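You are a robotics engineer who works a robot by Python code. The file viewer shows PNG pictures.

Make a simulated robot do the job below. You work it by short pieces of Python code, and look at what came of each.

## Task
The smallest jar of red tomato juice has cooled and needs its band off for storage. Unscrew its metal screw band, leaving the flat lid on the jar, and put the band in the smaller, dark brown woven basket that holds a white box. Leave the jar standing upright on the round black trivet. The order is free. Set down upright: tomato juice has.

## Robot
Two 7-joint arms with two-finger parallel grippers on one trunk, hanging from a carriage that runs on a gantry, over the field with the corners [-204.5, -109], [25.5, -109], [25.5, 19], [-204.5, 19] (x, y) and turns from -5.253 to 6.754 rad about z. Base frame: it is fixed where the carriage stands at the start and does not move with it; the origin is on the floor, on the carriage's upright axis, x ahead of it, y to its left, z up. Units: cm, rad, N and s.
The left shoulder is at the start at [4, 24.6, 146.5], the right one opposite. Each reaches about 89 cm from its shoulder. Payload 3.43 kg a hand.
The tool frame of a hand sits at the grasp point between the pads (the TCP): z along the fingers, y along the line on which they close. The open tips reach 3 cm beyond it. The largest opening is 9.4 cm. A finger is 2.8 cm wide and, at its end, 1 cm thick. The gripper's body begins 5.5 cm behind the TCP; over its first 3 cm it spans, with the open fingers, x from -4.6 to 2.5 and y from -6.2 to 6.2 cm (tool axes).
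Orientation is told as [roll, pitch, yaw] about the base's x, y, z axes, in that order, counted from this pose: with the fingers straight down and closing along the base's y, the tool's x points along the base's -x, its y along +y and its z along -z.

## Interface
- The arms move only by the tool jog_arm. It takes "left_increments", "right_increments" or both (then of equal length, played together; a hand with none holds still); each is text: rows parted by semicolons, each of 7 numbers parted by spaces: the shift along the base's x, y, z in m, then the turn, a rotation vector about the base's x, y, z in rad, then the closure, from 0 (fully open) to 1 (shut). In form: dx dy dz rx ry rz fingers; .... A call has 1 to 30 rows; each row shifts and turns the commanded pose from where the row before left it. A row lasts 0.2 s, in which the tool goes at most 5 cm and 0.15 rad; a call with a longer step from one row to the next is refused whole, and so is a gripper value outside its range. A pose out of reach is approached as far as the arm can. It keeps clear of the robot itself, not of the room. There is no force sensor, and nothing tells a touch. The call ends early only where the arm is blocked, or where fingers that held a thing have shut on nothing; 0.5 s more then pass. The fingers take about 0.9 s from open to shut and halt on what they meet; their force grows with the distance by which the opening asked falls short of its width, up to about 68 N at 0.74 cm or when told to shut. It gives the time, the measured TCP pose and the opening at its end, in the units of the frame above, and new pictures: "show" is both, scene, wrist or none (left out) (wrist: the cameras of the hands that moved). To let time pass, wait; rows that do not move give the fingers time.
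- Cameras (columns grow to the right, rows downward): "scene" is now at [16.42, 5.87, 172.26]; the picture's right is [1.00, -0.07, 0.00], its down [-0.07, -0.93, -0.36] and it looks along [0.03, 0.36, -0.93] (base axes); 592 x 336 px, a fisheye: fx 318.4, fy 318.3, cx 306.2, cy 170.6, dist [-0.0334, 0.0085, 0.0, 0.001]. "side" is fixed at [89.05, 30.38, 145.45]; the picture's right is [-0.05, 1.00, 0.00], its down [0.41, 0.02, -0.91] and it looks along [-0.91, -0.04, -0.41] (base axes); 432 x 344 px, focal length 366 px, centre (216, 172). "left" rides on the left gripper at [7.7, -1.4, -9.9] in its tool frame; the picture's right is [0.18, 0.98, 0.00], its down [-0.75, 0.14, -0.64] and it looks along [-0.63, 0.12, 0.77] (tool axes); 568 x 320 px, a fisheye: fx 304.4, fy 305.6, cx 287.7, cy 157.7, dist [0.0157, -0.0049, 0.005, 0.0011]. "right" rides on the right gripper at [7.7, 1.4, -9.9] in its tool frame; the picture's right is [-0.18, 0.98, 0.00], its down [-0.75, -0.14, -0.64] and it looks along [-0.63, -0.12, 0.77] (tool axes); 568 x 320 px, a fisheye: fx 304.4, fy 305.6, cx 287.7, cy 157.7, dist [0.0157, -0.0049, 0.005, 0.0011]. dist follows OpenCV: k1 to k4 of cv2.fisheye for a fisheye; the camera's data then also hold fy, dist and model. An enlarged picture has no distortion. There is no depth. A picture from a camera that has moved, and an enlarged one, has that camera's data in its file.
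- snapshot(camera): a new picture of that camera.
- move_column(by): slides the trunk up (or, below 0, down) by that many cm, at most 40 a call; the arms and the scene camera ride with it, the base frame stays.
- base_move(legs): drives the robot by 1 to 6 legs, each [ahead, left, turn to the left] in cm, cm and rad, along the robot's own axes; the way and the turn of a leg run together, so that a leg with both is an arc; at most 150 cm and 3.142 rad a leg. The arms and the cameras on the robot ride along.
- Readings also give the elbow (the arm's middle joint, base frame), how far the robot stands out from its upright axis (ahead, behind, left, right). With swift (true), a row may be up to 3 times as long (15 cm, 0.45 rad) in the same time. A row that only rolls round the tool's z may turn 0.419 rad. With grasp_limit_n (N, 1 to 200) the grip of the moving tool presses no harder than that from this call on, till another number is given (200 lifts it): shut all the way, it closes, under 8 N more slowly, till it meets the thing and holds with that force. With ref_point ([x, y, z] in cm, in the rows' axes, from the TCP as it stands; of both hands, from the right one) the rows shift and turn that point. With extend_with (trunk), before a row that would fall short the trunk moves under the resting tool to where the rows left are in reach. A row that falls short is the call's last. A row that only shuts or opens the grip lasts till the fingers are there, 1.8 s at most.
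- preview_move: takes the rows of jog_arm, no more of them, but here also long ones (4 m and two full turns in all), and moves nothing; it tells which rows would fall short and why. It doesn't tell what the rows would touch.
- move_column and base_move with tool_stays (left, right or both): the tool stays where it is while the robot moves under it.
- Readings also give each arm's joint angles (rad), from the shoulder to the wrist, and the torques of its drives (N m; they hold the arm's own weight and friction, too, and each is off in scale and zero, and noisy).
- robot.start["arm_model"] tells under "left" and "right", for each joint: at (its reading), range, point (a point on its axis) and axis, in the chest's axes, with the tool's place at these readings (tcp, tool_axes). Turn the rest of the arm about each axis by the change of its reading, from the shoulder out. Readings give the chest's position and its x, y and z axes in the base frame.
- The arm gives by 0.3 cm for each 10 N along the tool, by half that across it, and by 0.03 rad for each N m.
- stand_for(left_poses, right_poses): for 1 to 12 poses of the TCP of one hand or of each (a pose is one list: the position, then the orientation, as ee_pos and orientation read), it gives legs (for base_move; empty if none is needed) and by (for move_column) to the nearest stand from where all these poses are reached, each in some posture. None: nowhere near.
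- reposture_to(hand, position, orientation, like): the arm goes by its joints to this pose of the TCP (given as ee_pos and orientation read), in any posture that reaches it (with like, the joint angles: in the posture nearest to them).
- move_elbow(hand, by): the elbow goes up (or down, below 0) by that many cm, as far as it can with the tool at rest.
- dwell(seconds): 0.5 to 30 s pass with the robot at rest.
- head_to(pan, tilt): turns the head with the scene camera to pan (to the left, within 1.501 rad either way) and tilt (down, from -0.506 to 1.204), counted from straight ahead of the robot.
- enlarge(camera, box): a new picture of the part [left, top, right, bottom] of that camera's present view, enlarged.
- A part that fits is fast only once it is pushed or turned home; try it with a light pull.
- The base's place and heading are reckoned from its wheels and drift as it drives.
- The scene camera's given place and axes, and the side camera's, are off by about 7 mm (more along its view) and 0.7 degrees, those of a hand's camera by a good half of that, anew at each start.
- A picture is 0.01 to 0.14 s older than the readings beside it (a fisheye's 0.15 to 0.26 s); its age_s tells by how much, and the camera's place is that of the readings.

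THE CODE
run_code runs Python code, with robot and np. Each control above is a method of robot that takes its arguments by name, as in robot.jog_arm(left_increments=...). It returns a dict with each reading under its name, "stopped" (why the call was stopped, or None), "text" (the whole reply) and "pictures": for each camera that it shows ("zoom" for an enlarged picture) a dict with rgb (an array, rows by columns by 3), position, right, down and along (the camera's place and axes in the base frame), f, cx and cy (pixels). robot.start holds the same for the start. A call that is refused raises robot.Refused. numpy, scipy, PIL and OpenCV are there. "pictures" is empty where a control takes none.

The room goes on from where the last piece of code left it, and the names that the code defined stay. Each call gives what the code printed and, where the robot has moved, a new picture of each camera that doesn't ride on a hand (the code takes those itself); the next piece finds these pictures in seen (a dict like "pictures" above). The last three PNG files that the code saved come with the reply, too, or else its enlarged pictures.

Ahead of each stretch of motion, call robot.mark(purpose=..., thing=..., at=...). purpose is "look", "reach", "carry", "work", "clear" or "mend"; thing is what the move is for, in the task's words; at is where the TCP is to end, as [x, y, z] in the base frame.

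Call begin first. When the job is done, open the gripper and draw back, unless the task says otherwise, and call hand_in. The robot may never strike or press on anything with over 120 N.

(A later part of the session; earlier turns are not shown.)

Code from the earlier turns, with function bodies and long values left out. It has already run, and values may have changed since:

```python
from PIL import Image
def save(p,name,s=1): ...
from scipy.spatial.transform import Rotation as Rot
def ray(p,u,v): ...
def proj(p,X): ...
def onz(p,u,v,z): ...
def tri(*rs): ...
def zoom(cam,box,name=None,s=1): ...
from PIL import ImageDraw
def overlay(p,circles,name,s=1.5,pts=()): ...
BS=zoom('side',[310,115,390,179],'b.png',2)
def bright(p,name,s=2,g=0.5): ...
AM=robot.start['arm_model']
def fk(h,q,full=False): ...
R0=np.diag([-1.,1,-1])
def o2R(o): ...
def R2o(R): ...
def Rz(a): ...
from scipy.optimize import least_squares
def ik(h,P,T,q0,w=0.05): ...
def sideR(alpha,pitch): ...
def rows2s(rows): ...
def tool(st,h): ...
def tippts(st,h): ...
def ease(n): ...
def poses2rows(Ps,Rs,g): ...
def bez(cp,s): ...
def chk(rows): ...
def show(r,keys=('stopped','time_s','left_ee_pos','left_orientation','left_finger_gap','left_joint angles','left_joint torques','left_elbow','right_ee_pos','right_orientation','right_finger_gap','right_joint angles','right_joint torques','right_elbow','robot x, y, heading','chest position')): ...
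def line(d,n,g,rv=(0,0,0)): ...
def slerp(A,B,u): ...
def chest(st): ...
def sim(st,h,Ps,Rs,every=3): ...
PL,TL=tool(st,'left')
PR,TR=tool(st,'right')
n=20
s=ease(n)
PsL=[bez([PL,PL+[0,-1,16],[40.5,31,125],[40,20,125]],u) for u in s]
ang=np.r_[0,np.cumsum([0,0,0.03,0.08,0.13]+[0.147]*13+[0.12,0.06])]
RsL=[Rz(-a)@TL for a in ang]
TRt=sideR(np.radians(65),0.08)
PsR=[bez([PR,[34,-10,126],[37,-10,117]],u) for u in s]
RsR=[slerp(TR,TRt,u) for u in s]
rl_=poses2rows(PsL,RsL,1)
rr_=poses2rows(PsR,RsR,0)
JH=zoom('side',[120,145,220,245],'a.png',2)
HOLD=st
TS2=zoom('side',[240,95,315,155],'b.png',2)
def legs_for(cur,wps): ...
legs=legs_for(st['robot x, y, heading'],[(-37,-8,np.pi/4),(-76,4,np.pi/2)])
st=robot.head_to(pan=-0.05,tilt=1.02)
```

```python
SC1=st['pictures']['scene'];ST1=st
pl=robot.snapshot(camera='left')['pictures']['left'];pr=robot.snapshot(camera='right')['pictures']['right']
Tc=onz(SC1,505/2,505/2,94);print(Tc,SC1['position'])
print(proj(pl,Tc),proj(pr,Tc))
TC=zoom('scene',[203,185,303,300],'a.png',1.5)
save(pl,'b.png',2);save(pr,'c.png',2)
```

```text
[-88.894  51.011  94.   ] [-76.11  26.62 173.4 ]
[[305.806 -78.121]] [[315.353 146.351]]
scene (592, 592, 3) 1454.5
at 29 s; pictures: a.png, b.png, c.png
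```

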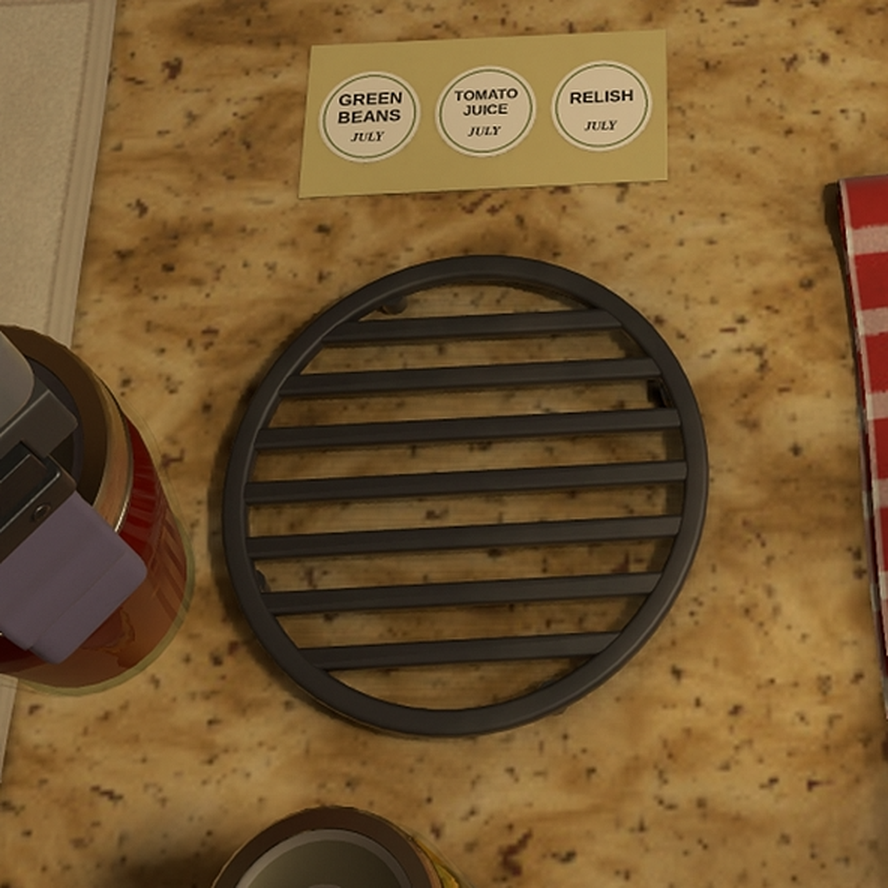

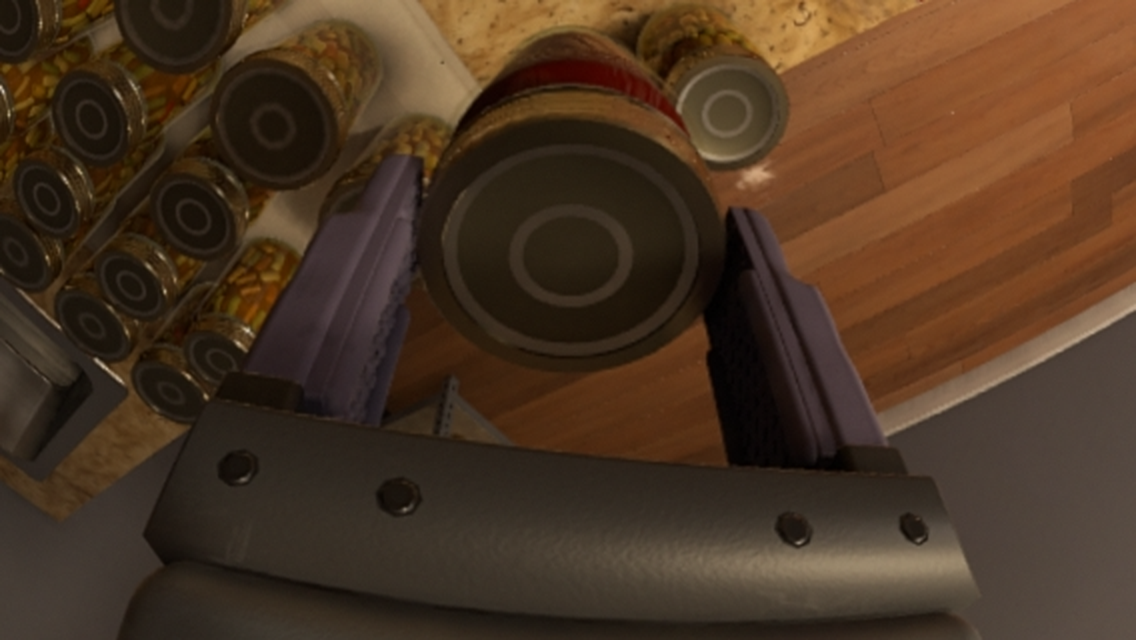

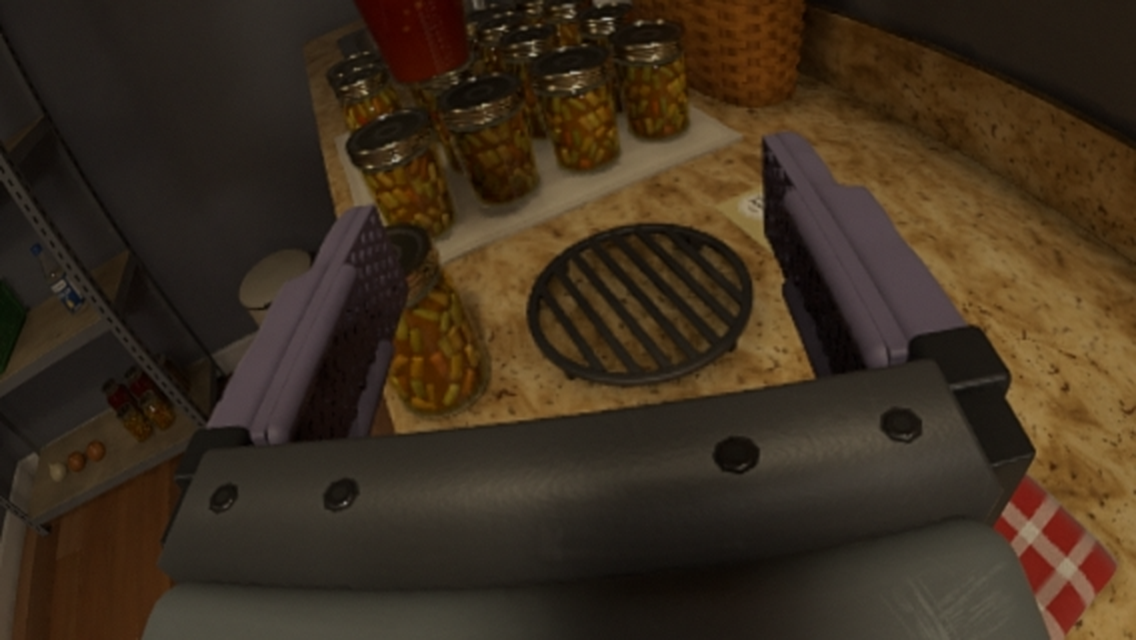

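```python
TR_=zoom('right',[250,85,390,215],'a.png',1.5)
SH1=zoom('side',[25,20,105,70]);SH2=zoom('side',[90,130,160,180])
a=np.vstack([SH1['rgb'],SH2['rgb']]);save((255*(a/255.)**0.6).astype(np.uint8),'b.png',1.6)
BC=zoom('scene',[415,130,515,220]);bright(BC,'c.png',1.5,0.65)
```

```text
right (568, 568, 3) 1178.2
side (344, 432, 3) 1973.5
side (344, 432, 3) 2255.4
scene (592, 592, 3) 1360.4
at 29 s; pictures: a.png, b.png, c.png
```

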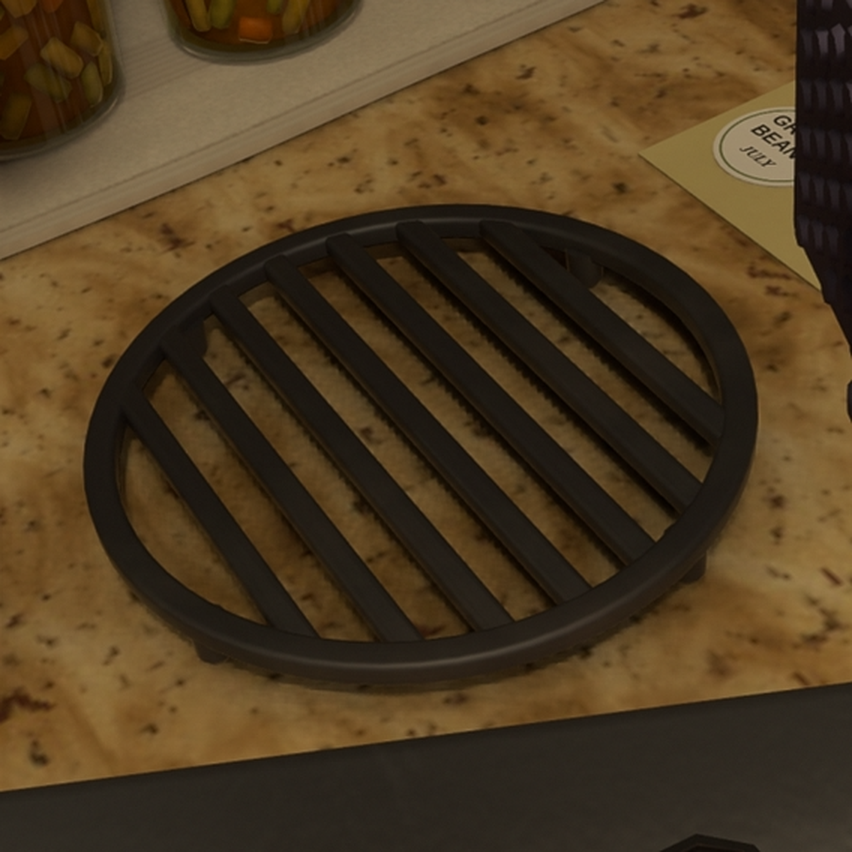

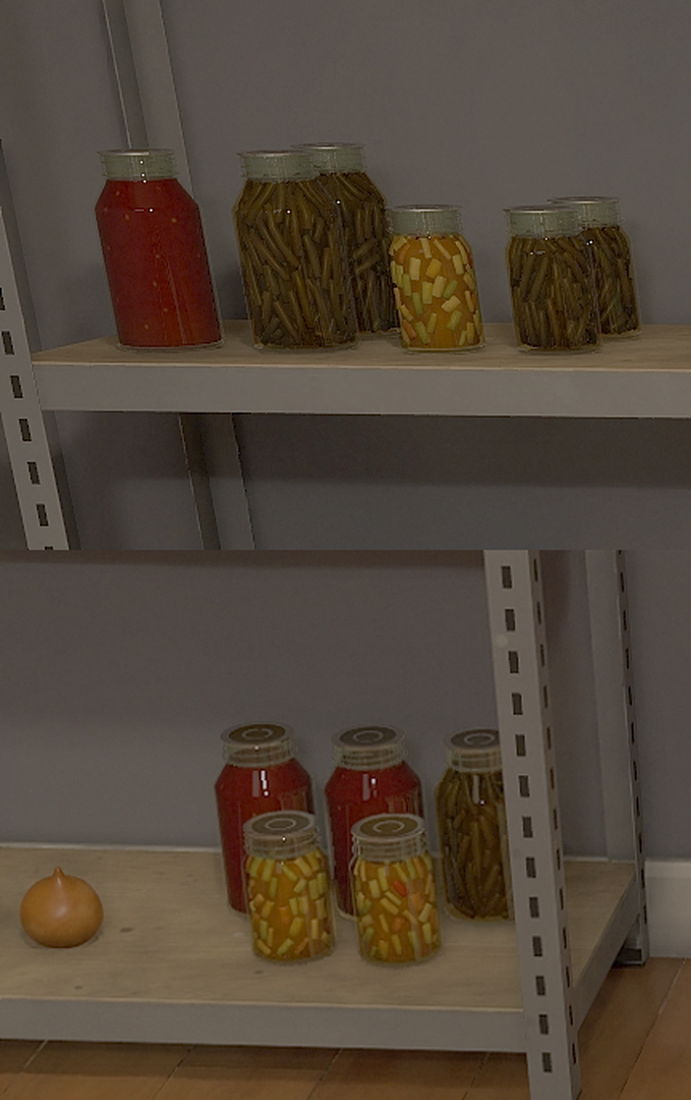

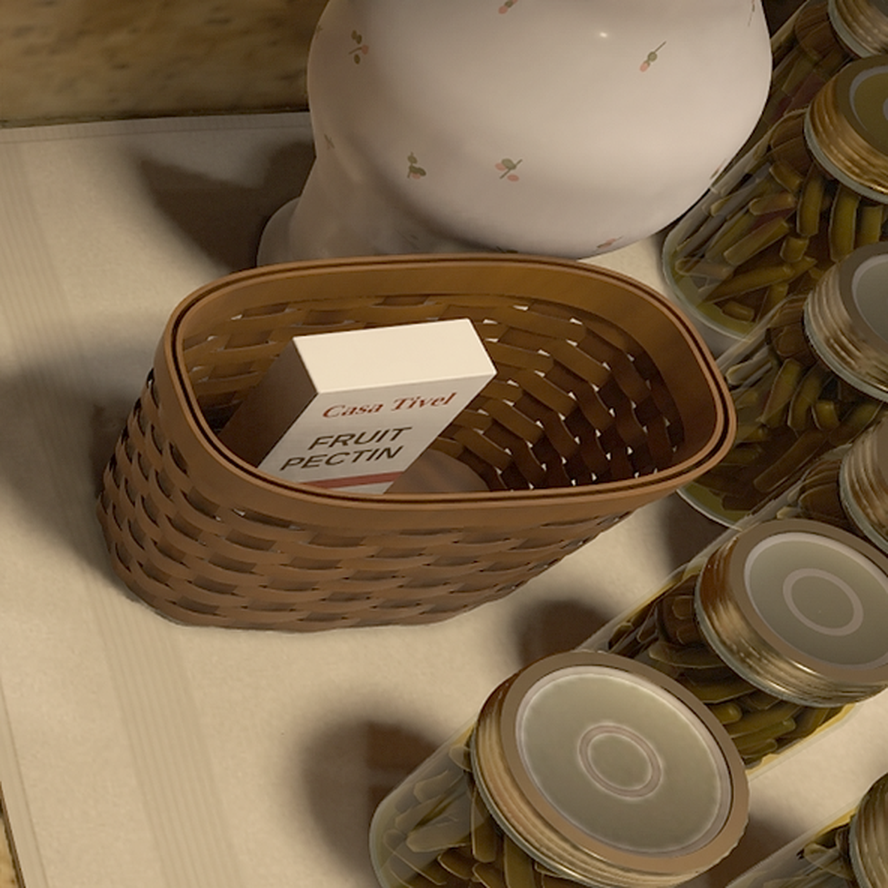

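```python
def fitcirc(views,x0,fix=None):
    def f(x):
        r=[]
        for p,pts,s in views:
            for u,v in pts:
                X=onz(p,u/s,v/s,x[2]); r.append(np.hypot(X[0]-x[0],X[1]-x[1])-x[3])
        if fix:
            for i,val in fix.items(): r.append(100*(x[i]-val))
        return r
    s=least_squares(f,x0); return s.x,np.abs(s.fun).max().round(2)
vc=(TC,[(223,520),(490,255),(708,470),(440,734),(300,340),(640,320),(630,650),(290,672)],1.5)
vr=(TR_,[(84,475),(460,204),(758,410),(390,674),(200,283),(680,275),(150,610),(650,585)],1.5)
vs=(TS2,[(226,295),(641,308),(420,240),(440,361)],2)
print(fitcirc([vc,vr],[-88,51,94,8.8]))
for z in (93,93.5,94):
    print(z,[fitcirc([v],[-88,51,94,8.8],{2:z}) for v in (vc,vr,vs)])
print('label corner',tri(ray(TC,300/1.5,197/1.5),ray(TR_,639/1.5,154/1.5)))
print('relish lid',tri(ray(SC1,472/2,617/2),ray(pl,727/2,113/2)))
print('relish2 lid',tri(ray(SC1,301/2,573/2),ray(pl,274/2,124/2),ray(pr,386/2,135/2)), tri(ray(pl,274/2,124/2),ray(pr,386/2,135/2)))
for (a,b) in [((307,130),(316,392)),((386,130),(293,337)),((464,198),(470,320)),((383,200),(496,373))]:
    print('box',tri(ray(BS,a[0]/2,a[1]/2),ray(BC,b[0]/1.5,b[1]/1.5)))
for y in (58,60,62):
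    o,d=ray(SC1,600/2,96/2);o2,d2=ray(SC1,170/2,144/2);o3,d3=ray(SC1,848/2,98/2);o4,d4=ray(SC1,941/2,107/2)
    print('cab',o+d*(y-o[1])/d[1],o+d2*(y-o[1])/d2[1],o+d3*(y-3-o[1])/d3[1],o+d4*(y-3-o[1])/d4[1])
Ph,Th=tool(HOLD,'left')
c=Ph+np.array([0,0.55,0.15])
overlay(JH,[(c[0],c[1],c[2]+h,r) for h,r in [(-1.45,3.5),(-3.05,3.55),(-5.2,3.75),(-11.9,2.85)]],'a.png',2,[p+np.array([0,0.55,0.15]) for p in tippts(HOLD,'left')])
JB=zoom('right',[160,0,260,70]);c,_=tool(st,'left')
overlay(JB,[(c[0],c[1],c[2]+h,r) for h,r in [(-11.9,2.85)]],'b.png',1.5)
overlay(pr,[],'c.png',2,tippts(st,'right'))
```

```text
(array([-88.982,  51.434,  93.508,   8.839]), np.float64(0.26))
93 [(array([-89.082,  51.382,  93.   ,   8.894]), np.float64(0.1)), (array([-89.449,  51.849,  93.   ,   8.97 ]), np.float64(0.15)), (array([-89.652,  52.681,  93.   ,   9.122]), np.float64(0.16))]
93.5 [(array([-89.002,  51.228,  93.5  ,   8.839]), np.float64(0.1)), (array([-88.958,  51.633,  93.5  ,   8.832]), np.float64(0.15)), (array([-87.948,  52.468,  93.5  ,   9.035]), np.float64(0.16))]
94 [(array([-88.921,  51.074,  94.   ,   8.783]), np.float64(0.1)), (array([-88.467,  51.416,  94.   ,   8.695]), np.float64(0.15)), (array([-86.245,  52.256,  94.   ,   8.948]), np.float64(0.16))]
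label corner (array([-96.456,  63.938,  91.777]), [0.17, 0.17])
relish lid (array([-91.42 ,  34.955, 102.585]), [0.17, 0.17])
relish2 lid (array([-114.823,   42.782,  101.294]), [3.38, 6.62, 3.57]) (array([-115.009,   44.379,  101.94 ]), [5.04, 5.04])
box (array([-33.98 ,  66.409, 107.262]), [0.37, 0.37])
box (array([-34.069,  68.94 , 107.266]), [0.37, 0.37])
box (array([-26.944,  69.333, 107.349]), [0.37, 0.37])
box (array([-26.802,  66.877, 107.305]), [0.36, 0.36])
cab [-75.285  58.    150.386] [-105.489   58.     151.094] [-61.11   55.    152.806] [-54.628  55.    152.815]
cab [-75.232  60.    148.919] [-107.362   60.     149.672] [-60.053  57.    151.355] [-53.114  57.    151.365]
cab [-75.18   62.    147.452] [-109.234   62.     148.251] [-58.996  59.    149.903] [-51.601  59.    149.914]
right (568, 568, 3) 1431.7
at 29 s; pictures: a.png, b.png, c.png
```

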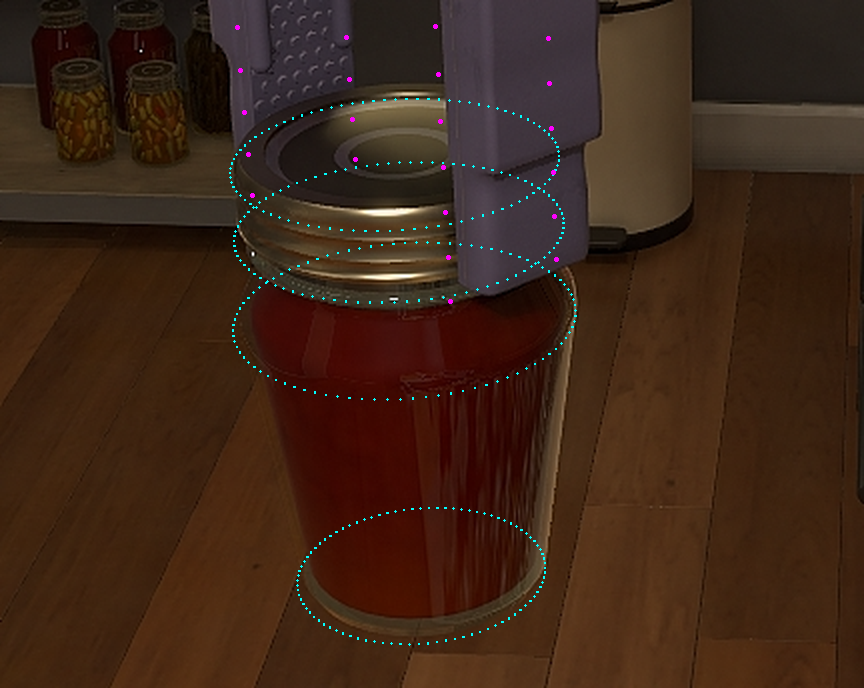

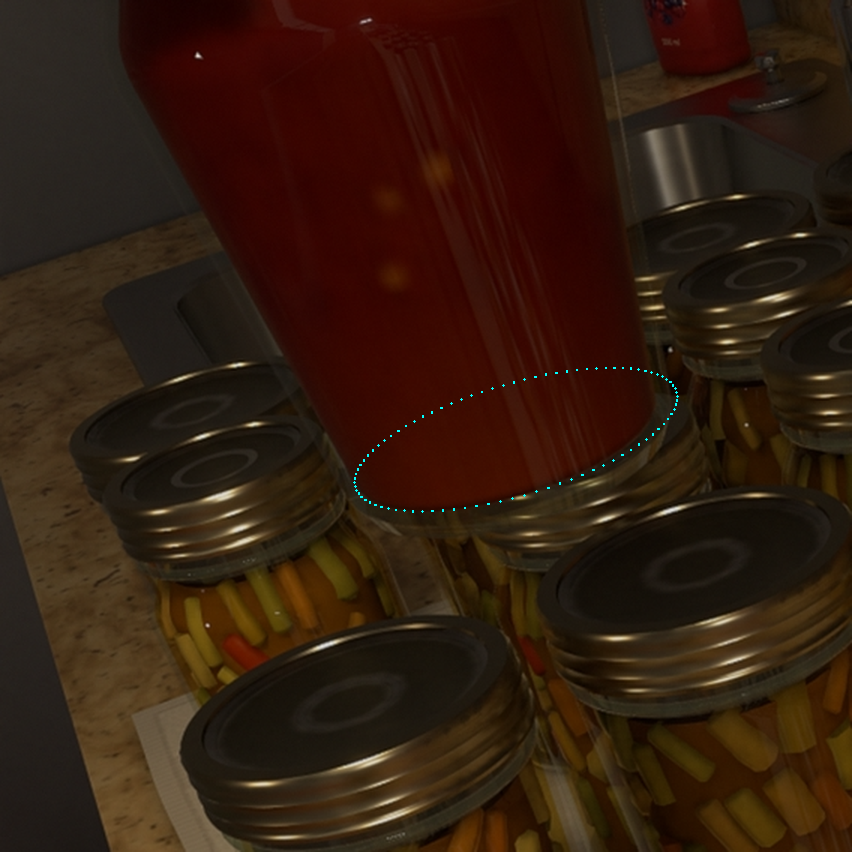

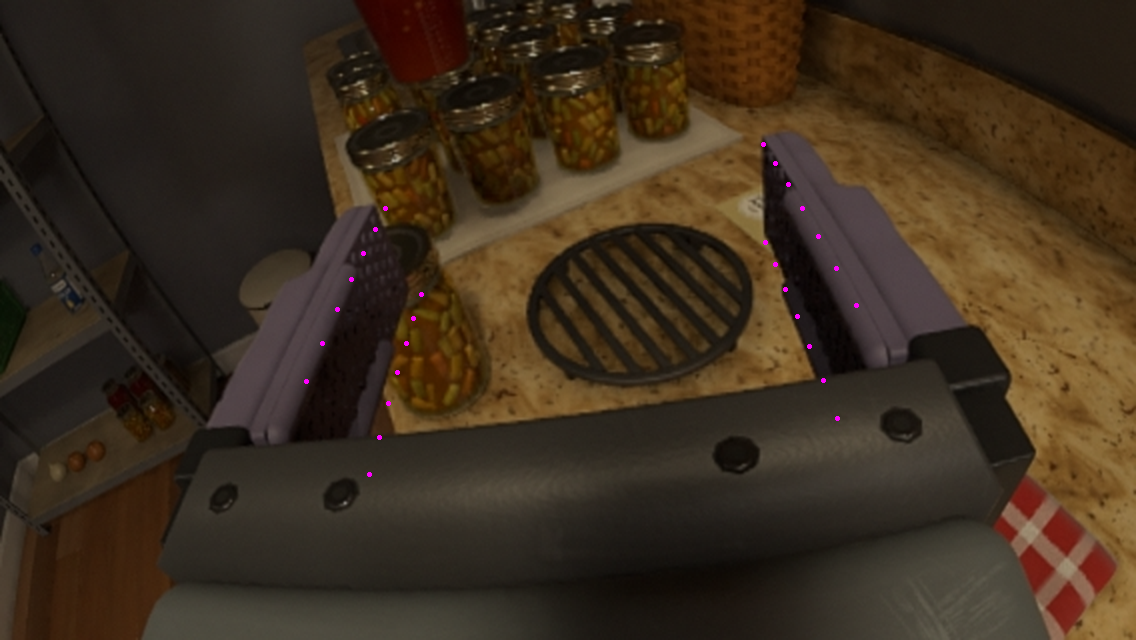

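```python
PL,TL=tool(st,'left');PR,TR=tool(st,'right')
J=np.array([-89.0,51.4])
n=16; s=ease(n)
tl=np.r_[J,107.2]
roll=2.12
yaw0=st['left_orientation'][2]
TLt=Rz(yaw0-roll)@R0
PsL=[bez([PL,[-90.5,50,117],tl],u) for u in s]; RsL=[slerp(TL,TLt,u) for u in s]
AL=np.radians(155);TRt=sideR(AL,0.08)
GR=np.r_[J,99.9]-0.7*TRt[:,2]
pre=GR-9*TRt[:,2]
PsR=[bez([PR,pre-8*TRt[:,2]+[0,0,2],pre],u) for u in s]; RsR=[slerp(TR,TRt,u) for u in s]
rl_=poses2rows(PsL,RsL,1);rr_=poses2rows(PsR,RsR,0);chk(rl_);chk(rr_)
sim(st,'left',PsL,RsL,4);sim(st,'right',PsR+[GR],RsR+[TRt],4)
print(robot.preview_move(left_increments=rows2s(rl_),right_increments=rows2s(rr_))['text'])
ex_l=[[0,0,-.013,0,0,0,1],[0,0,0,0,0,0,1]]+[[0,0,0.001,0,0,1.42,1]]*4
ex_r=[[0]*7,np.r_[(GR-pre)/100,0,0,0,0]]+[[0]*7]*4
print(robot.preview_move(left_increments=rows2s(rl_+ex_l),right_increments=rows2s(rr_+ex_r))['text'])
```

```text
rows 16 max step cm 1.6099999999999999 rad 0.147
rows 16 max step cm 2.02 rad 0.001
left 0 [-96.4   43.42 125.15] [-0.83   2.517  0.826  2.19  -1.029  0.33  -0.893] 0.0 [-118.936   29.955  164.376]
left 4 [-93.995  46.089 121.446] [-1.041  2.566  0.945  2.059 -1.092  0.245 -1.394] 0.0 [-117.328   33.884  159.965]
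left 8 [-91.6    48.705 116.588] [-1.152  2.566  0.94   1.986 -1.025  0.158 -2.036] 2.66 [-117.338   35.211  156.923]
left 12 [-89.884  50.522 111.474] [-1.152  2.566  0.812  1.977 -0.848  0.109 -2.654] 6.41 [-117.552   35.208  156.587]
left 16 [-89.   51.4 107.2] [-1.152  2.566  0.752  2.032 -0.764  0.025 -3.002] 10.06 [-117.663   35.196  156.436]
right 0 [-66.45  40.38 117.04] [ 1.148  1.15  -2.149  2.181  0.525  0.212 -2.262] 0.0 [-21.875  21.566 138.273]
right 4 [-69.398  41.954 111.487] [ 1.033  0.961 -2.124  1.991  0.619  0.206 -2.253] 0.0 [-25.49   25.156 134.027]
right 8 [-73.177  43.895 106.086] [ 0.928  0.769 -2.079  1.766  0.673  0.209 -2.216] 0.0 [-30.153  27.545 129.539]
right 12 [-77.058  45.806 102.396] [ 0.858  0.609 -2.033  1.568  0.685  0.215 -2.173] 0.0 [-34.669  28.763 126.219]
right 16 [-80.237  47.314 100.675] [ 0.825  0.498 -2.     1.435  0.675  0.217 -2.143] 0.0 [-38.061  29.404 124.42 ]
right 17 [-88.368  51.105  99.956] [ 0.805  0.261 -1.926  1.178  0.606  0.209 -2.08 ] 0.0 [-45.851  30.793 122.495]
left hand would fall short: row 6, 7, 8, 9, 10, 11, 12, 13, 14, 15 (row 6: joint 1, 2 at its end (1 is at the shoulder); short by 1.1 cm and 0.105 rad; another posture of the arm reaches the last pose; with extend_with the robot looks for a place from which the rows are in reach)
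left hand would fall short: row 6, 7, 8, 9, 10, 11, 12, 13, 14, 15, 16, 17, 18, 19, 20, 21, 22 (row 6: joint 1, 2 at its end (1 is at the shoulder); short by 1.1 cm and 0.105 rad; another posture of the arm reaches the last pose; with extend_with the robot looks for a place from which the rows are in reach)
at 29 s; pictures: scene, side
```

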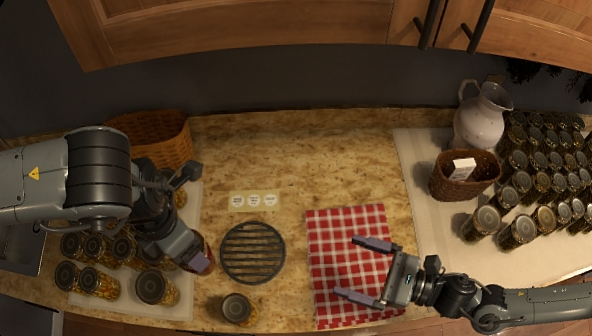

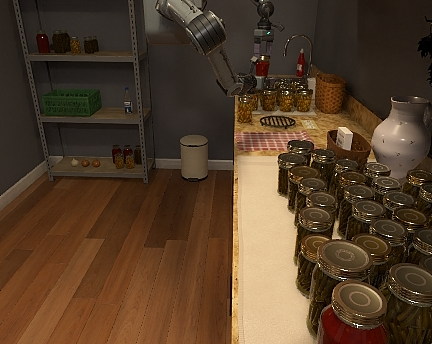

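```python
qL=np.array(st['left_joint angles']);qR=np.array(st['right_joint angles'])
c,A=chest(st)
def margin(h,P,T,q0):
    rg=np.array(AM[h]['range'])
    def f(q):
        p,t=fk(h,q); m=np.minimum(q-rg[:,0],rg[:,1]-q)[:6]
        return np.r_[p-P,30*Rot.from_matrix(t@T.T).as_rotvec(),0.3*np.maximum(0.4-m,0),0.01*(q-q0)]
    s=least_squares(f,np.clip(q0,rg[:,0]+1e-3,rg[:,1]-1e-3),bounds=(rg[:,0],rg[:,1]))
    return s.x,round(np.linalg.norm(s.fun[:6]),2)
for cz in (129,125,121,117):
    print('chest z',cz)
    for P in ([48,12.7,106],[50,20,99],[50,28,99]):
        q,e=margin('left',np.array(P)-[0,0,cz],A.T@TL,qL);print(' L',P,q,e,fk('left',q,True)[2][3]+[0,0,cz])
    Pg=A.T@(GR-c);Pg[2]=GR[2]-cz
    q,e=margin('right',Pg,A.T@TRt,qR);print(' R',q,e,fk('right',q,True)[2][3]+[0,0,cz])
print(st['stands out'])
pts=fk('left',qL,True)[2]@A.T+c;print(pts)
overlay(SC1,[],'a.png',2,list(pts)+list(fk('right',qR,True)[2]@A.T+c))
print(onz(SC1,200/2,253/2,pts[4][2]),onz(SC1,200/2,412/2,pts[4][2]))
```

```text
chest z 129
 L [48, 12.7, 106] [-1.152  2.566  1.15   1.91  -1.213  0.257 -1.009] 3.24 [ 31.895  40.679 140.024]
 L [50, 20, 99] [-1.152  2.566  0.872  1.813 -1.015  0.227 -1.142] 1.59 [ 31.966  41.063 139.253]
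 L [50, 28, 99] [-1.066  2.513  0.684  1.776 -0.94   0.286 -1.269] 0.0 [ 30.17   42.951 140.69 ]
 R [ 1.117  0.476 -1.895  1.758  0.442 -0.125 -2.056] 0.0 [ 31.856 -37.52  114.319]
chest z 125
 L [48, 12.7, 106] [-1.152  2.566  1.265  1.881 -1.338  0.301 -1.029] 2.67 [ 31.822  40.572 136.359]
 L [50, 20, 99] [-1.152  2.566  0.989  1.782 -1.159  0.27  -1.165] 0.32 [ 31.955  40.88  135.568]
 L [50, 28, 99] [-1.002  2.483  0.737  1.795 -1.031  0.332 -1.286] 0.0 [ 28.909  43.691 138.168]
 R [ 1.192  0.506 -1.877  1.845  0.396 -0.186 -2.013] 0.0 [ 32.538 -38.422 112.63 ]
chest z 121
 L [48, 12.7, 106] [-1.152  2.566  1.38   1.849 -1.46   0.339 -1.058] 2.48 [ 31.724  40.499 132.695]
 L [50, 20, 99] [-1.094  2.566  1.032  1.777 -1.233  0.334 -1.176] 0.0 [ 31.283  40.821 133.278]
 L [50, 28, 99] [-0.928  2.474  0.764  1.803 -1.099  0.394 -1.299] 0.0 [ 27.716  43.907 135.939]
 R [ 1.269  0.53  -1.854  1.919  0.342 -0.242 -1.954] 0.0 [ 33.106 -39.159 111.031]
chest z 117
 L [48, 12.7, 106] [-1.06   2.566  1.367  1.84  -1.466  0.422 -1.068] 2.89 [ 30.551  40.505 131.151]
 L [50, 20, 99] [-1.025  2.566  1.058  1.771 -1.29   0.404 -1.192] 0.01 [ 30.346  40.787 131.215]
 L [50, 28, 99] [-0.848  2.48   0.772  1.799 -1.151  0.469 -1.315] 0.0 [ 26.527  43.709 133.902]
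 R [ 1.35   0.55  -1.826  1.98   0.281 -0.289 -1.881] 0.0 [ 33.554 -39.748 109.542]
[49.3, 9.4, 50.6, 62.4]
[[ -93.639    7.3    146.497]
 [-100.939    7.283  146.497]
 [-106.88    13.372  152.059]
 [-118.879   29.992  164.387]
 [ -95.932   40.894  151.518]
 [ -96.298   43.385  144.123]
 [ -96.313   43.361  138.623]]
[-97.344  46.722 151.518] [-93.979  37.261 151.518]
at 29 s; pictures: a.png
```

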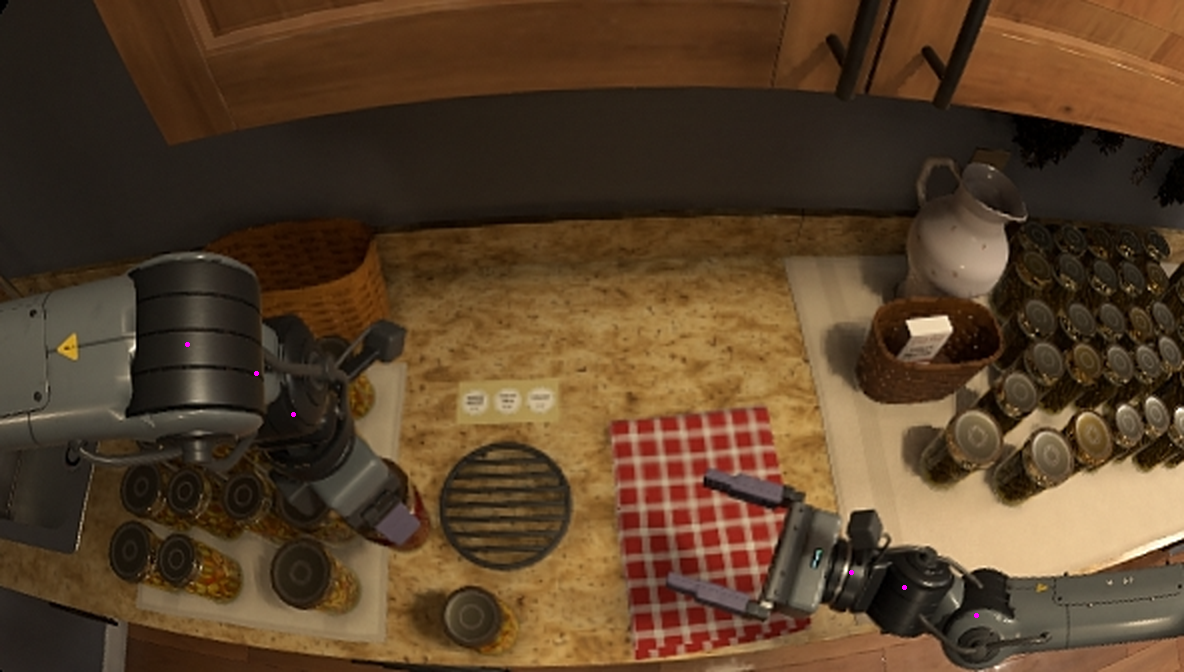

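```python
for cz in (134,131):
    print('chest z',cz)
    for P in ([40,20,106],[40,22,106],[49.5,30,98],[49.5,34,98],[49.5,34,111]):
        q,e=margin('left',np.array(P)-[0,0,cz],A.T@TL,qL);print(' L',P,q,e,fk('left',q,True)[2][3]+[0,0,cz])
    q,e=margin('right',np.array([39.7,19.4,100-cz]),A.T@TRt,qR);print(' R',q,e,fk('right',q,True)[2][3]+[0,0,cz])
rimB=[(186,345),(205,298),(270,276),(430,266),(580,272),(660,305),(705,360),(718,420),(690,463),(600,484),(450,492),(320,487),(235,455),(197,400)]
rimS=[(207,195),(230,172),(290,166),(470,185),(560,235),(620,300),(642,350),(610,378),(510,384),(400,378),(310,340),(240,265)]
import matplotlib; matplotlib.use('Agg')
import matplotlib.pyplot as plt
fig,ax=plt.subplots(1,3,figsize=(15,5))
for a,z in zip(ax,(103,104,105)):
    B=np.array([onz(BC,u/1.5,v/1.5,z) for u,v in rimB]);S=np.array([onz(BS,u/2,v/2,z) for u,v in rimS])
    bx=np.array([onz(BC,u/1.5,v/1.5,z+3) for u,v in [(316,392),(293,337),(470,320),(496,373),(316,392)]])
    a.plot(B[:,0],B[:,1],'b.-');a.plot(S[:,0],S[:,1],'r.-');a.plot(bx[:,0],bx[:,1],'k');a.set_aspect('equal');a.grid();a.set_title(str(z))
plt.savefig('a.png',dpi=80)
```

```text
chest z 134
 L [40, 20, 106] [-1.018  2.522  0.82   2.16  -1.     0.158 -0.91 ] 0.0 [ 29.717  42.435 147.373]
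 L [40, 22, 106] [-0.993  2.474  0.781  2.167 -0.999  0.156 -0.961] 0.0 [ 28.636  43.871 147.418]
 L [49.5, 30, 98] [-1.152  2.532  0.576  1.734 -0.793  0.228 -1.285] 0.0 [ 31.33   42.624 143.299]
 L [49.5, 34, 98] [-1.128  2.469  0.523  1.709 -0.783  0.245 -1.374] 0.0 [ 29.987  44.497 143.335]
 L [49.5, 34, 111] [-0.887  2.374  0.662  1.787 -1.09   0.379 -1.434] 0.0 [ 25.49   46.77  148.321]
 R [ 0.92   0.28  -1.916  1.695  0.553 -0.227 -2.254] 0.0 [ 29.908 -31.15  112.927]
chest z 131
 L [40, 20, 106] [-0.968  2.493  0.872  2.177 -1.061  0.221 -0.908] 0.0 [ 28.576  43.171 145.472]
 L [40, 22, 106] [-0.944  2.444  0.834  2.184 -1.064  0.218 -0.96 ] 0.0 [ 27.459  44.611 145.409]
 L [49.5, 30, 98] [-1.097  2.498  0.616  1.765 -0.867  0.251 -1.297] 0.0 [ 30.251  43.502 141.579]
 L [49.5, 34, 98] [-1.065  2.441  0.55   1.741 -0.851  0.27  -1.384] 0.0 [ 28.877  45.198 141.734]
 L [49.5, 34, 111] [-0.824  2.38   0.665  1.788 -1.133  0.431 -1.445] 0.0 [ 24.632  46.614 146.752]
 R [ 0.971  0.298 -1.904  1.775  0.529 -0.29  -2.239] 0.0 [ 30.877 -31.753 111.387]
Traceback (most recent call last):
  File "code22", line 9, in <module>
    import matplotlib; matplotlib.use('Agg')
    ^^^^^^^^^^^^^^^^^
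ModuleNotFoundError: No module named 'matplotlib'
at 29 s; pictures: none, as the robot has not moved
```

```python
def plot(curves,name,lim=(-48,-12,54,82),k=25):
    W=int((lim[1]-lim[0])*k);H=int((lim[3]-lim[2])*k);im=Image.new('RGB',(W,H),'white');d=ImageDraw.Draw(im)
    m=lambda p:((p[0]-lim[0])*k,(lim[3]-p[1])*k)
    for x in range(int(lim[0]),int(lim[1])+1,2): d.line([m((x,lim[2])),m((x,lim[3]))],fill=(220,220,220));d.text((m((x,0))[0],H-12),str(x),fill='black')
    for y in range(int(lim[2]),int(lim[3])+1,2): d.line([m((lim[0],y)),m((lim[1],y))],fill=(220,220,220));d.text((0,m((0,y))[1]),str(y),fill='black')
    for pts,col in curves: d.line([m(p) for p in list(pts)+[pts[0]]],fill=col,width=2)
    im.save(name)
for z,nm in ((103.5,'a.png'),(104.5,'b.png')):
    B=np.array([onz(BC,u/1.5,v/1.5,z) for u,v in rimB]);S=np.array([onz(BS,u/2,v/2,z) for u,v in rimS])
    bx=np.array([onz(BC,u/1.5,v/1.5,z+3) for u,v in [(316,392),(293,337),(470,320),(496,373)]])
    base=np.array([onz(BC,u/1.5,v/1.5,92.3) for u,v in [(100,510),(120,580),(180,622),(300,630),(420,625),(480,603)]])
    plot([(B,'blue'),(S,'red'),(bx,'black'),(base,'green')],nm)
```

```text
at 29 s; pictures: a.png, b.png
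```

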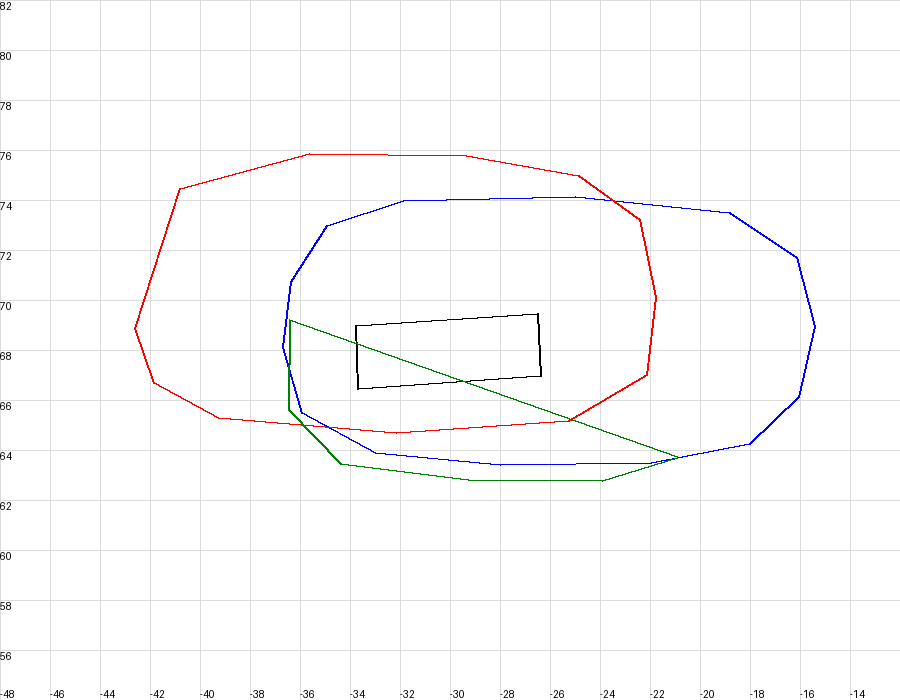

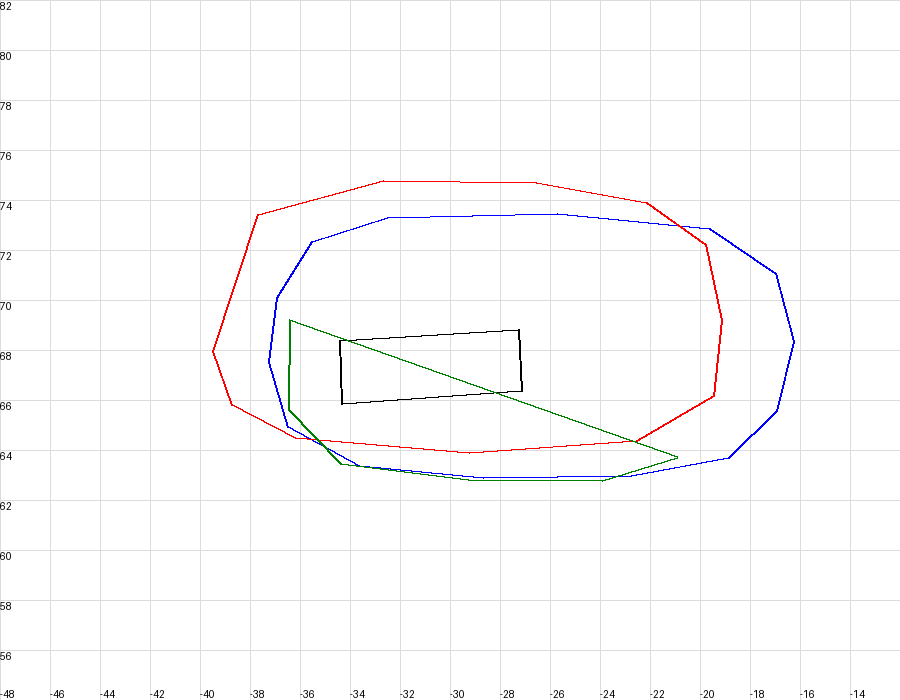

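```python
beans=[onz(SC1,u/2,v/2,104.8) for u,v in [(978,438),(1048,457),(1091,430),(1015,393),(1045,363),(1040,318)]]
print(np.array(beans))
print(fk('right',qR,True)[2]@A.T+c+[8.5,8,-14.5])
robot.mark(purpose='carry',thing='smallest jar of red tomato juice',at=[-89,51.4,105.9])
st=robot.base_move(legs=[[8.0,-8.5,0]]);show(st)
TC2=zoom('scene',[160,215,300,330],'a.png',1.5)
pr=robot.snapshot(camera='right')['pictures']['right'];save(pr,'b.png',2)
SC2=st['pictures']['scene'];save(SC2,'c.png',2)
BC2=zoom('scene',[395,155,495,245])
```

```text
[[-26.682  51.38  104.8  ]
 [-15.208  47.101 104.8  ]
 [ -4.65   49.95  104.8  ]
 [-17.709  57.322 104.8  ]
 [ -9.572  61.673 104.8  ]
 [ -6.798  69.645 104.8  ]]
[[-50.499  15.38  132.001]
 [-43.199  15.397 132.002]
 [-33.898  19.157 130.331]
 [-13.258  29.387 123.895]
 [-34.267  36.149 105.893]
 [-40.566  40.463 104.215]
 [-45.544  42.759 103.771]]
stopped None
time_s 30.6
left_ee_pos [-88.1, 51.2, 125.06]
left_orientation [0.002, -0.002, -2.323]
left_finger_gap 7.2
left_joint angles [-0.831, 2.519, 0.827, 2.192, -1.03, 0.332, -0.89]
left_joint torques [24.64, 1.5, 4.58, -3.77, 0.02, -0.18, -0.26]
left_elbow [-110.62, 37.99, 164.28]
right_ee_pos [-58.16, 48.26, 117.16]
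right_orientation [0.014, 1.488, -0.418]
right_finger_gap 9.39
right_joint angles [1.15, 1.157, -2.15, 2.185, 0.522, 0.213, -2.264]
right_joint torques [10.13, 3.93, 7.02, 4.46, 1.78, 0.65, 0.16]
right_elbow [-13.66, 29.19, 138.45]
robot x, y, heading [-68.08, 11.11, 1.573]
chest position [-68.14, 11.28, 146.32]
scene (592, 592, 3) 1102.4
scene (592, 592, 3) 1432.5
at 31 s; pictures: scene, side, a.png, b.png, c.png
```

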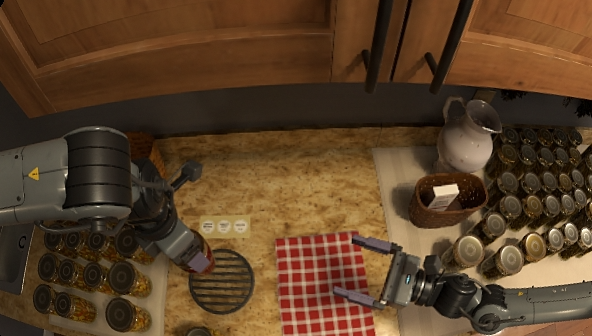

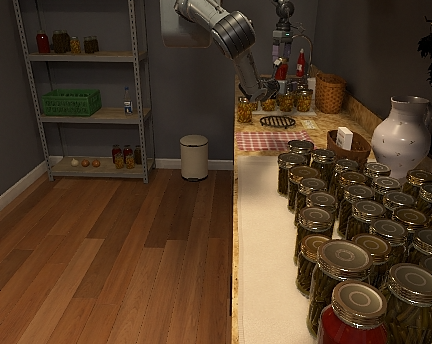

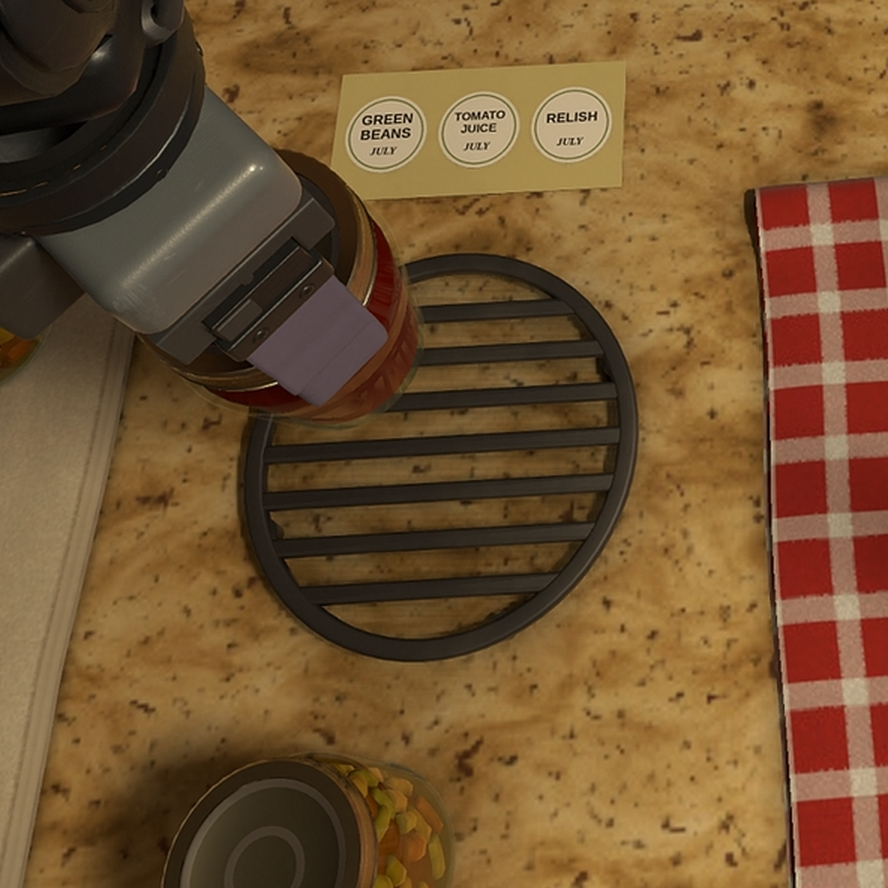

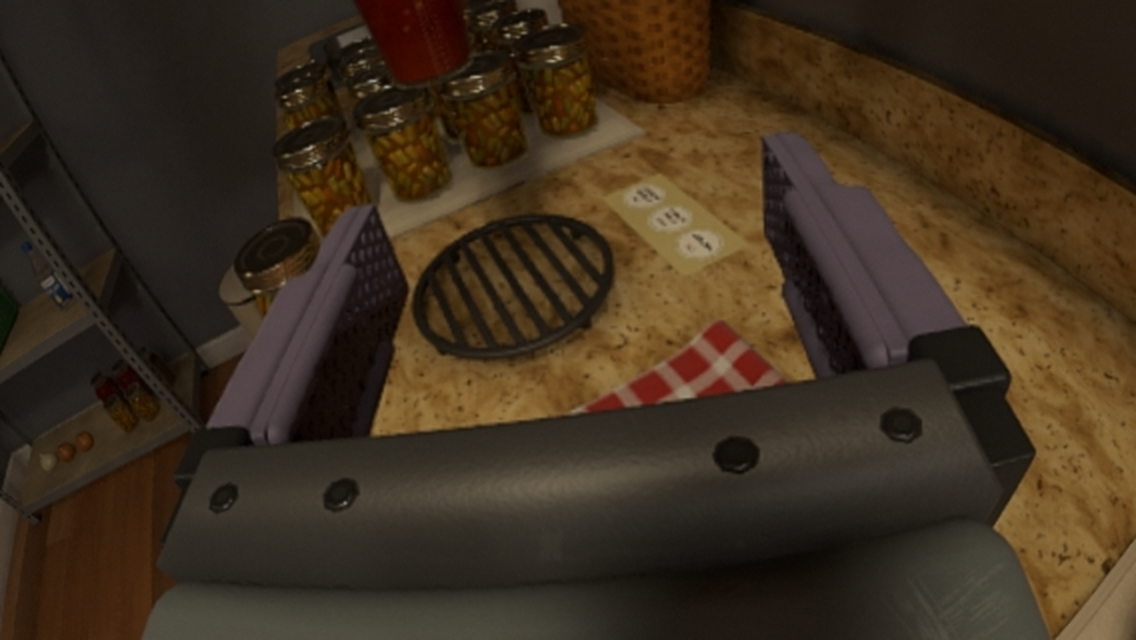

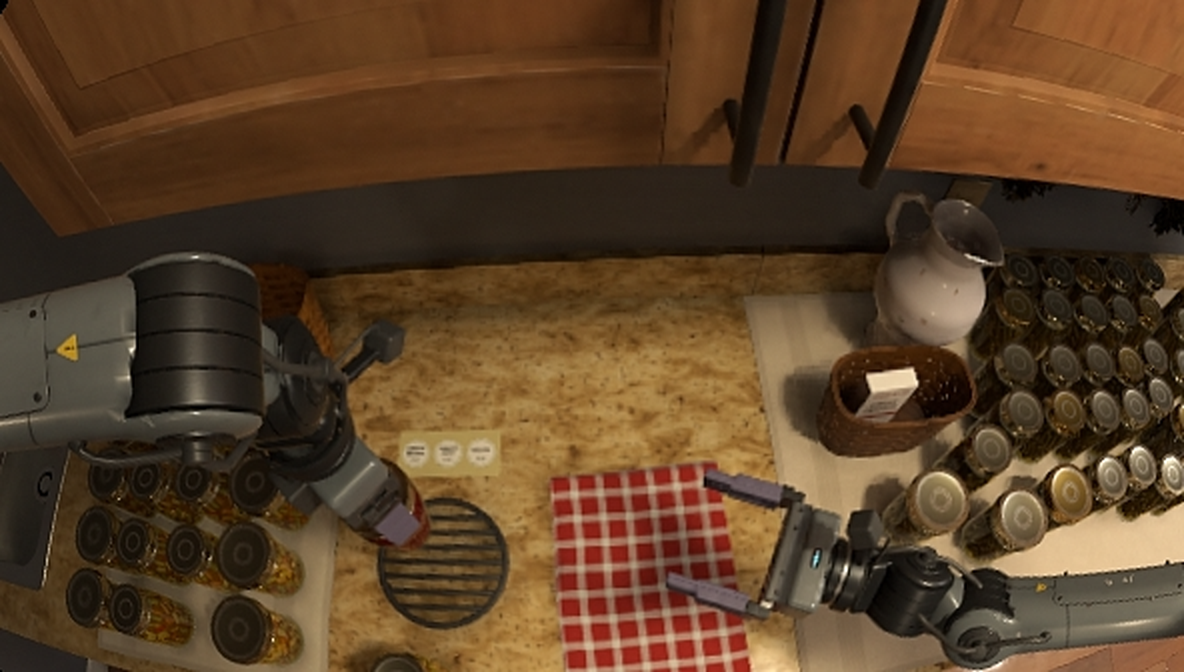

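```python
for a,b in [((170,144),(60,236)),((775,86),(662,163)),((868,89),(781,162)),((848,98),(741,185)),((941,107),(868,187))]:
    print('cab',tri(ray(SC1,a[0]/2,a[1]/2),ray(SC2,b[0]/2,b[1]/2)))
print('bean',tri(ray(SC1,978/2,438/2),ray(SC2,939/2,500/2)))
print('vase top',tri(ray(SC1,995/2,190/2),ray(SC2,968/2,231/2)))
vc2=(TC2,[(245,490),(480,254),(637,420),(420,660),(590,305),(560,597),(300,610)],1.5)
print(fitcirc([vc2],[-88,51,94,8.8],{2:93.5}))
st=robot.move_column(by=-14.0);show(st)
pr=robot.snapshot(camera='right')['pictures']['right'];save(pr,'b.png',2)
```

```text
cab (array([-108.381,   61.089,  148.861]), [0.03, 0.03])
cab (array([-63.594,  60.832, 149.266]), [0.04, 0.04])
cab (array([-56.856,  60.539, 149.696]), [0.03, 0.03])
cab (array([-60.218,  56.687, 151.581]), [0.0, 0.0])
cab (array([-53.064,  57.009, 151.33 ]), [0.04, 0.04])
bean (array([-25.511,  52.148, 102.985]), [0.17, 0.17])
vase top (array([-20.81 ,  80.299, 121.475]), [0.08, 0.08])
(array([-88.863,  51.257,  93.5  ,   8.867]), np.float64(0.15))
stopped None
time_s 32.8
left_ee_pos [-87.97, 51.32, 111.15]
left_orientation [0.0, -0.002, -2.323]
left_finger_gap 7.2
left_joint angles [-0.833, 2.519, 0.833, 2.19, -1.033, 0.333, -0.89]
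left_joint torques [23.71, 1.91, 4.48, -3.94, 0.02, -0.24, -0.3]
left_elbow [-110.64, 38.05, 150.09]
right_ee_pos [-58.05, 48.32, 103.18]
right_orientation [0.02, 1.489, -0.414]
right_finger_gap 9.39
right_joint angles [1.147, 1.161, -2.145, 2.189, 0.52, 0.213, -2.264]
right_joint torques [9.81, 3.38, 6.68, 4.2, 1.89, 0.75, 0.13]
right_elbow [-13.6, 29.13, 124.52]
robot x, y, heading [-68.04, 11.14, 1.573]
chest position [-68.01, 11.29, 132.4]
at 33 s; pictures: scene, side, b.png
```

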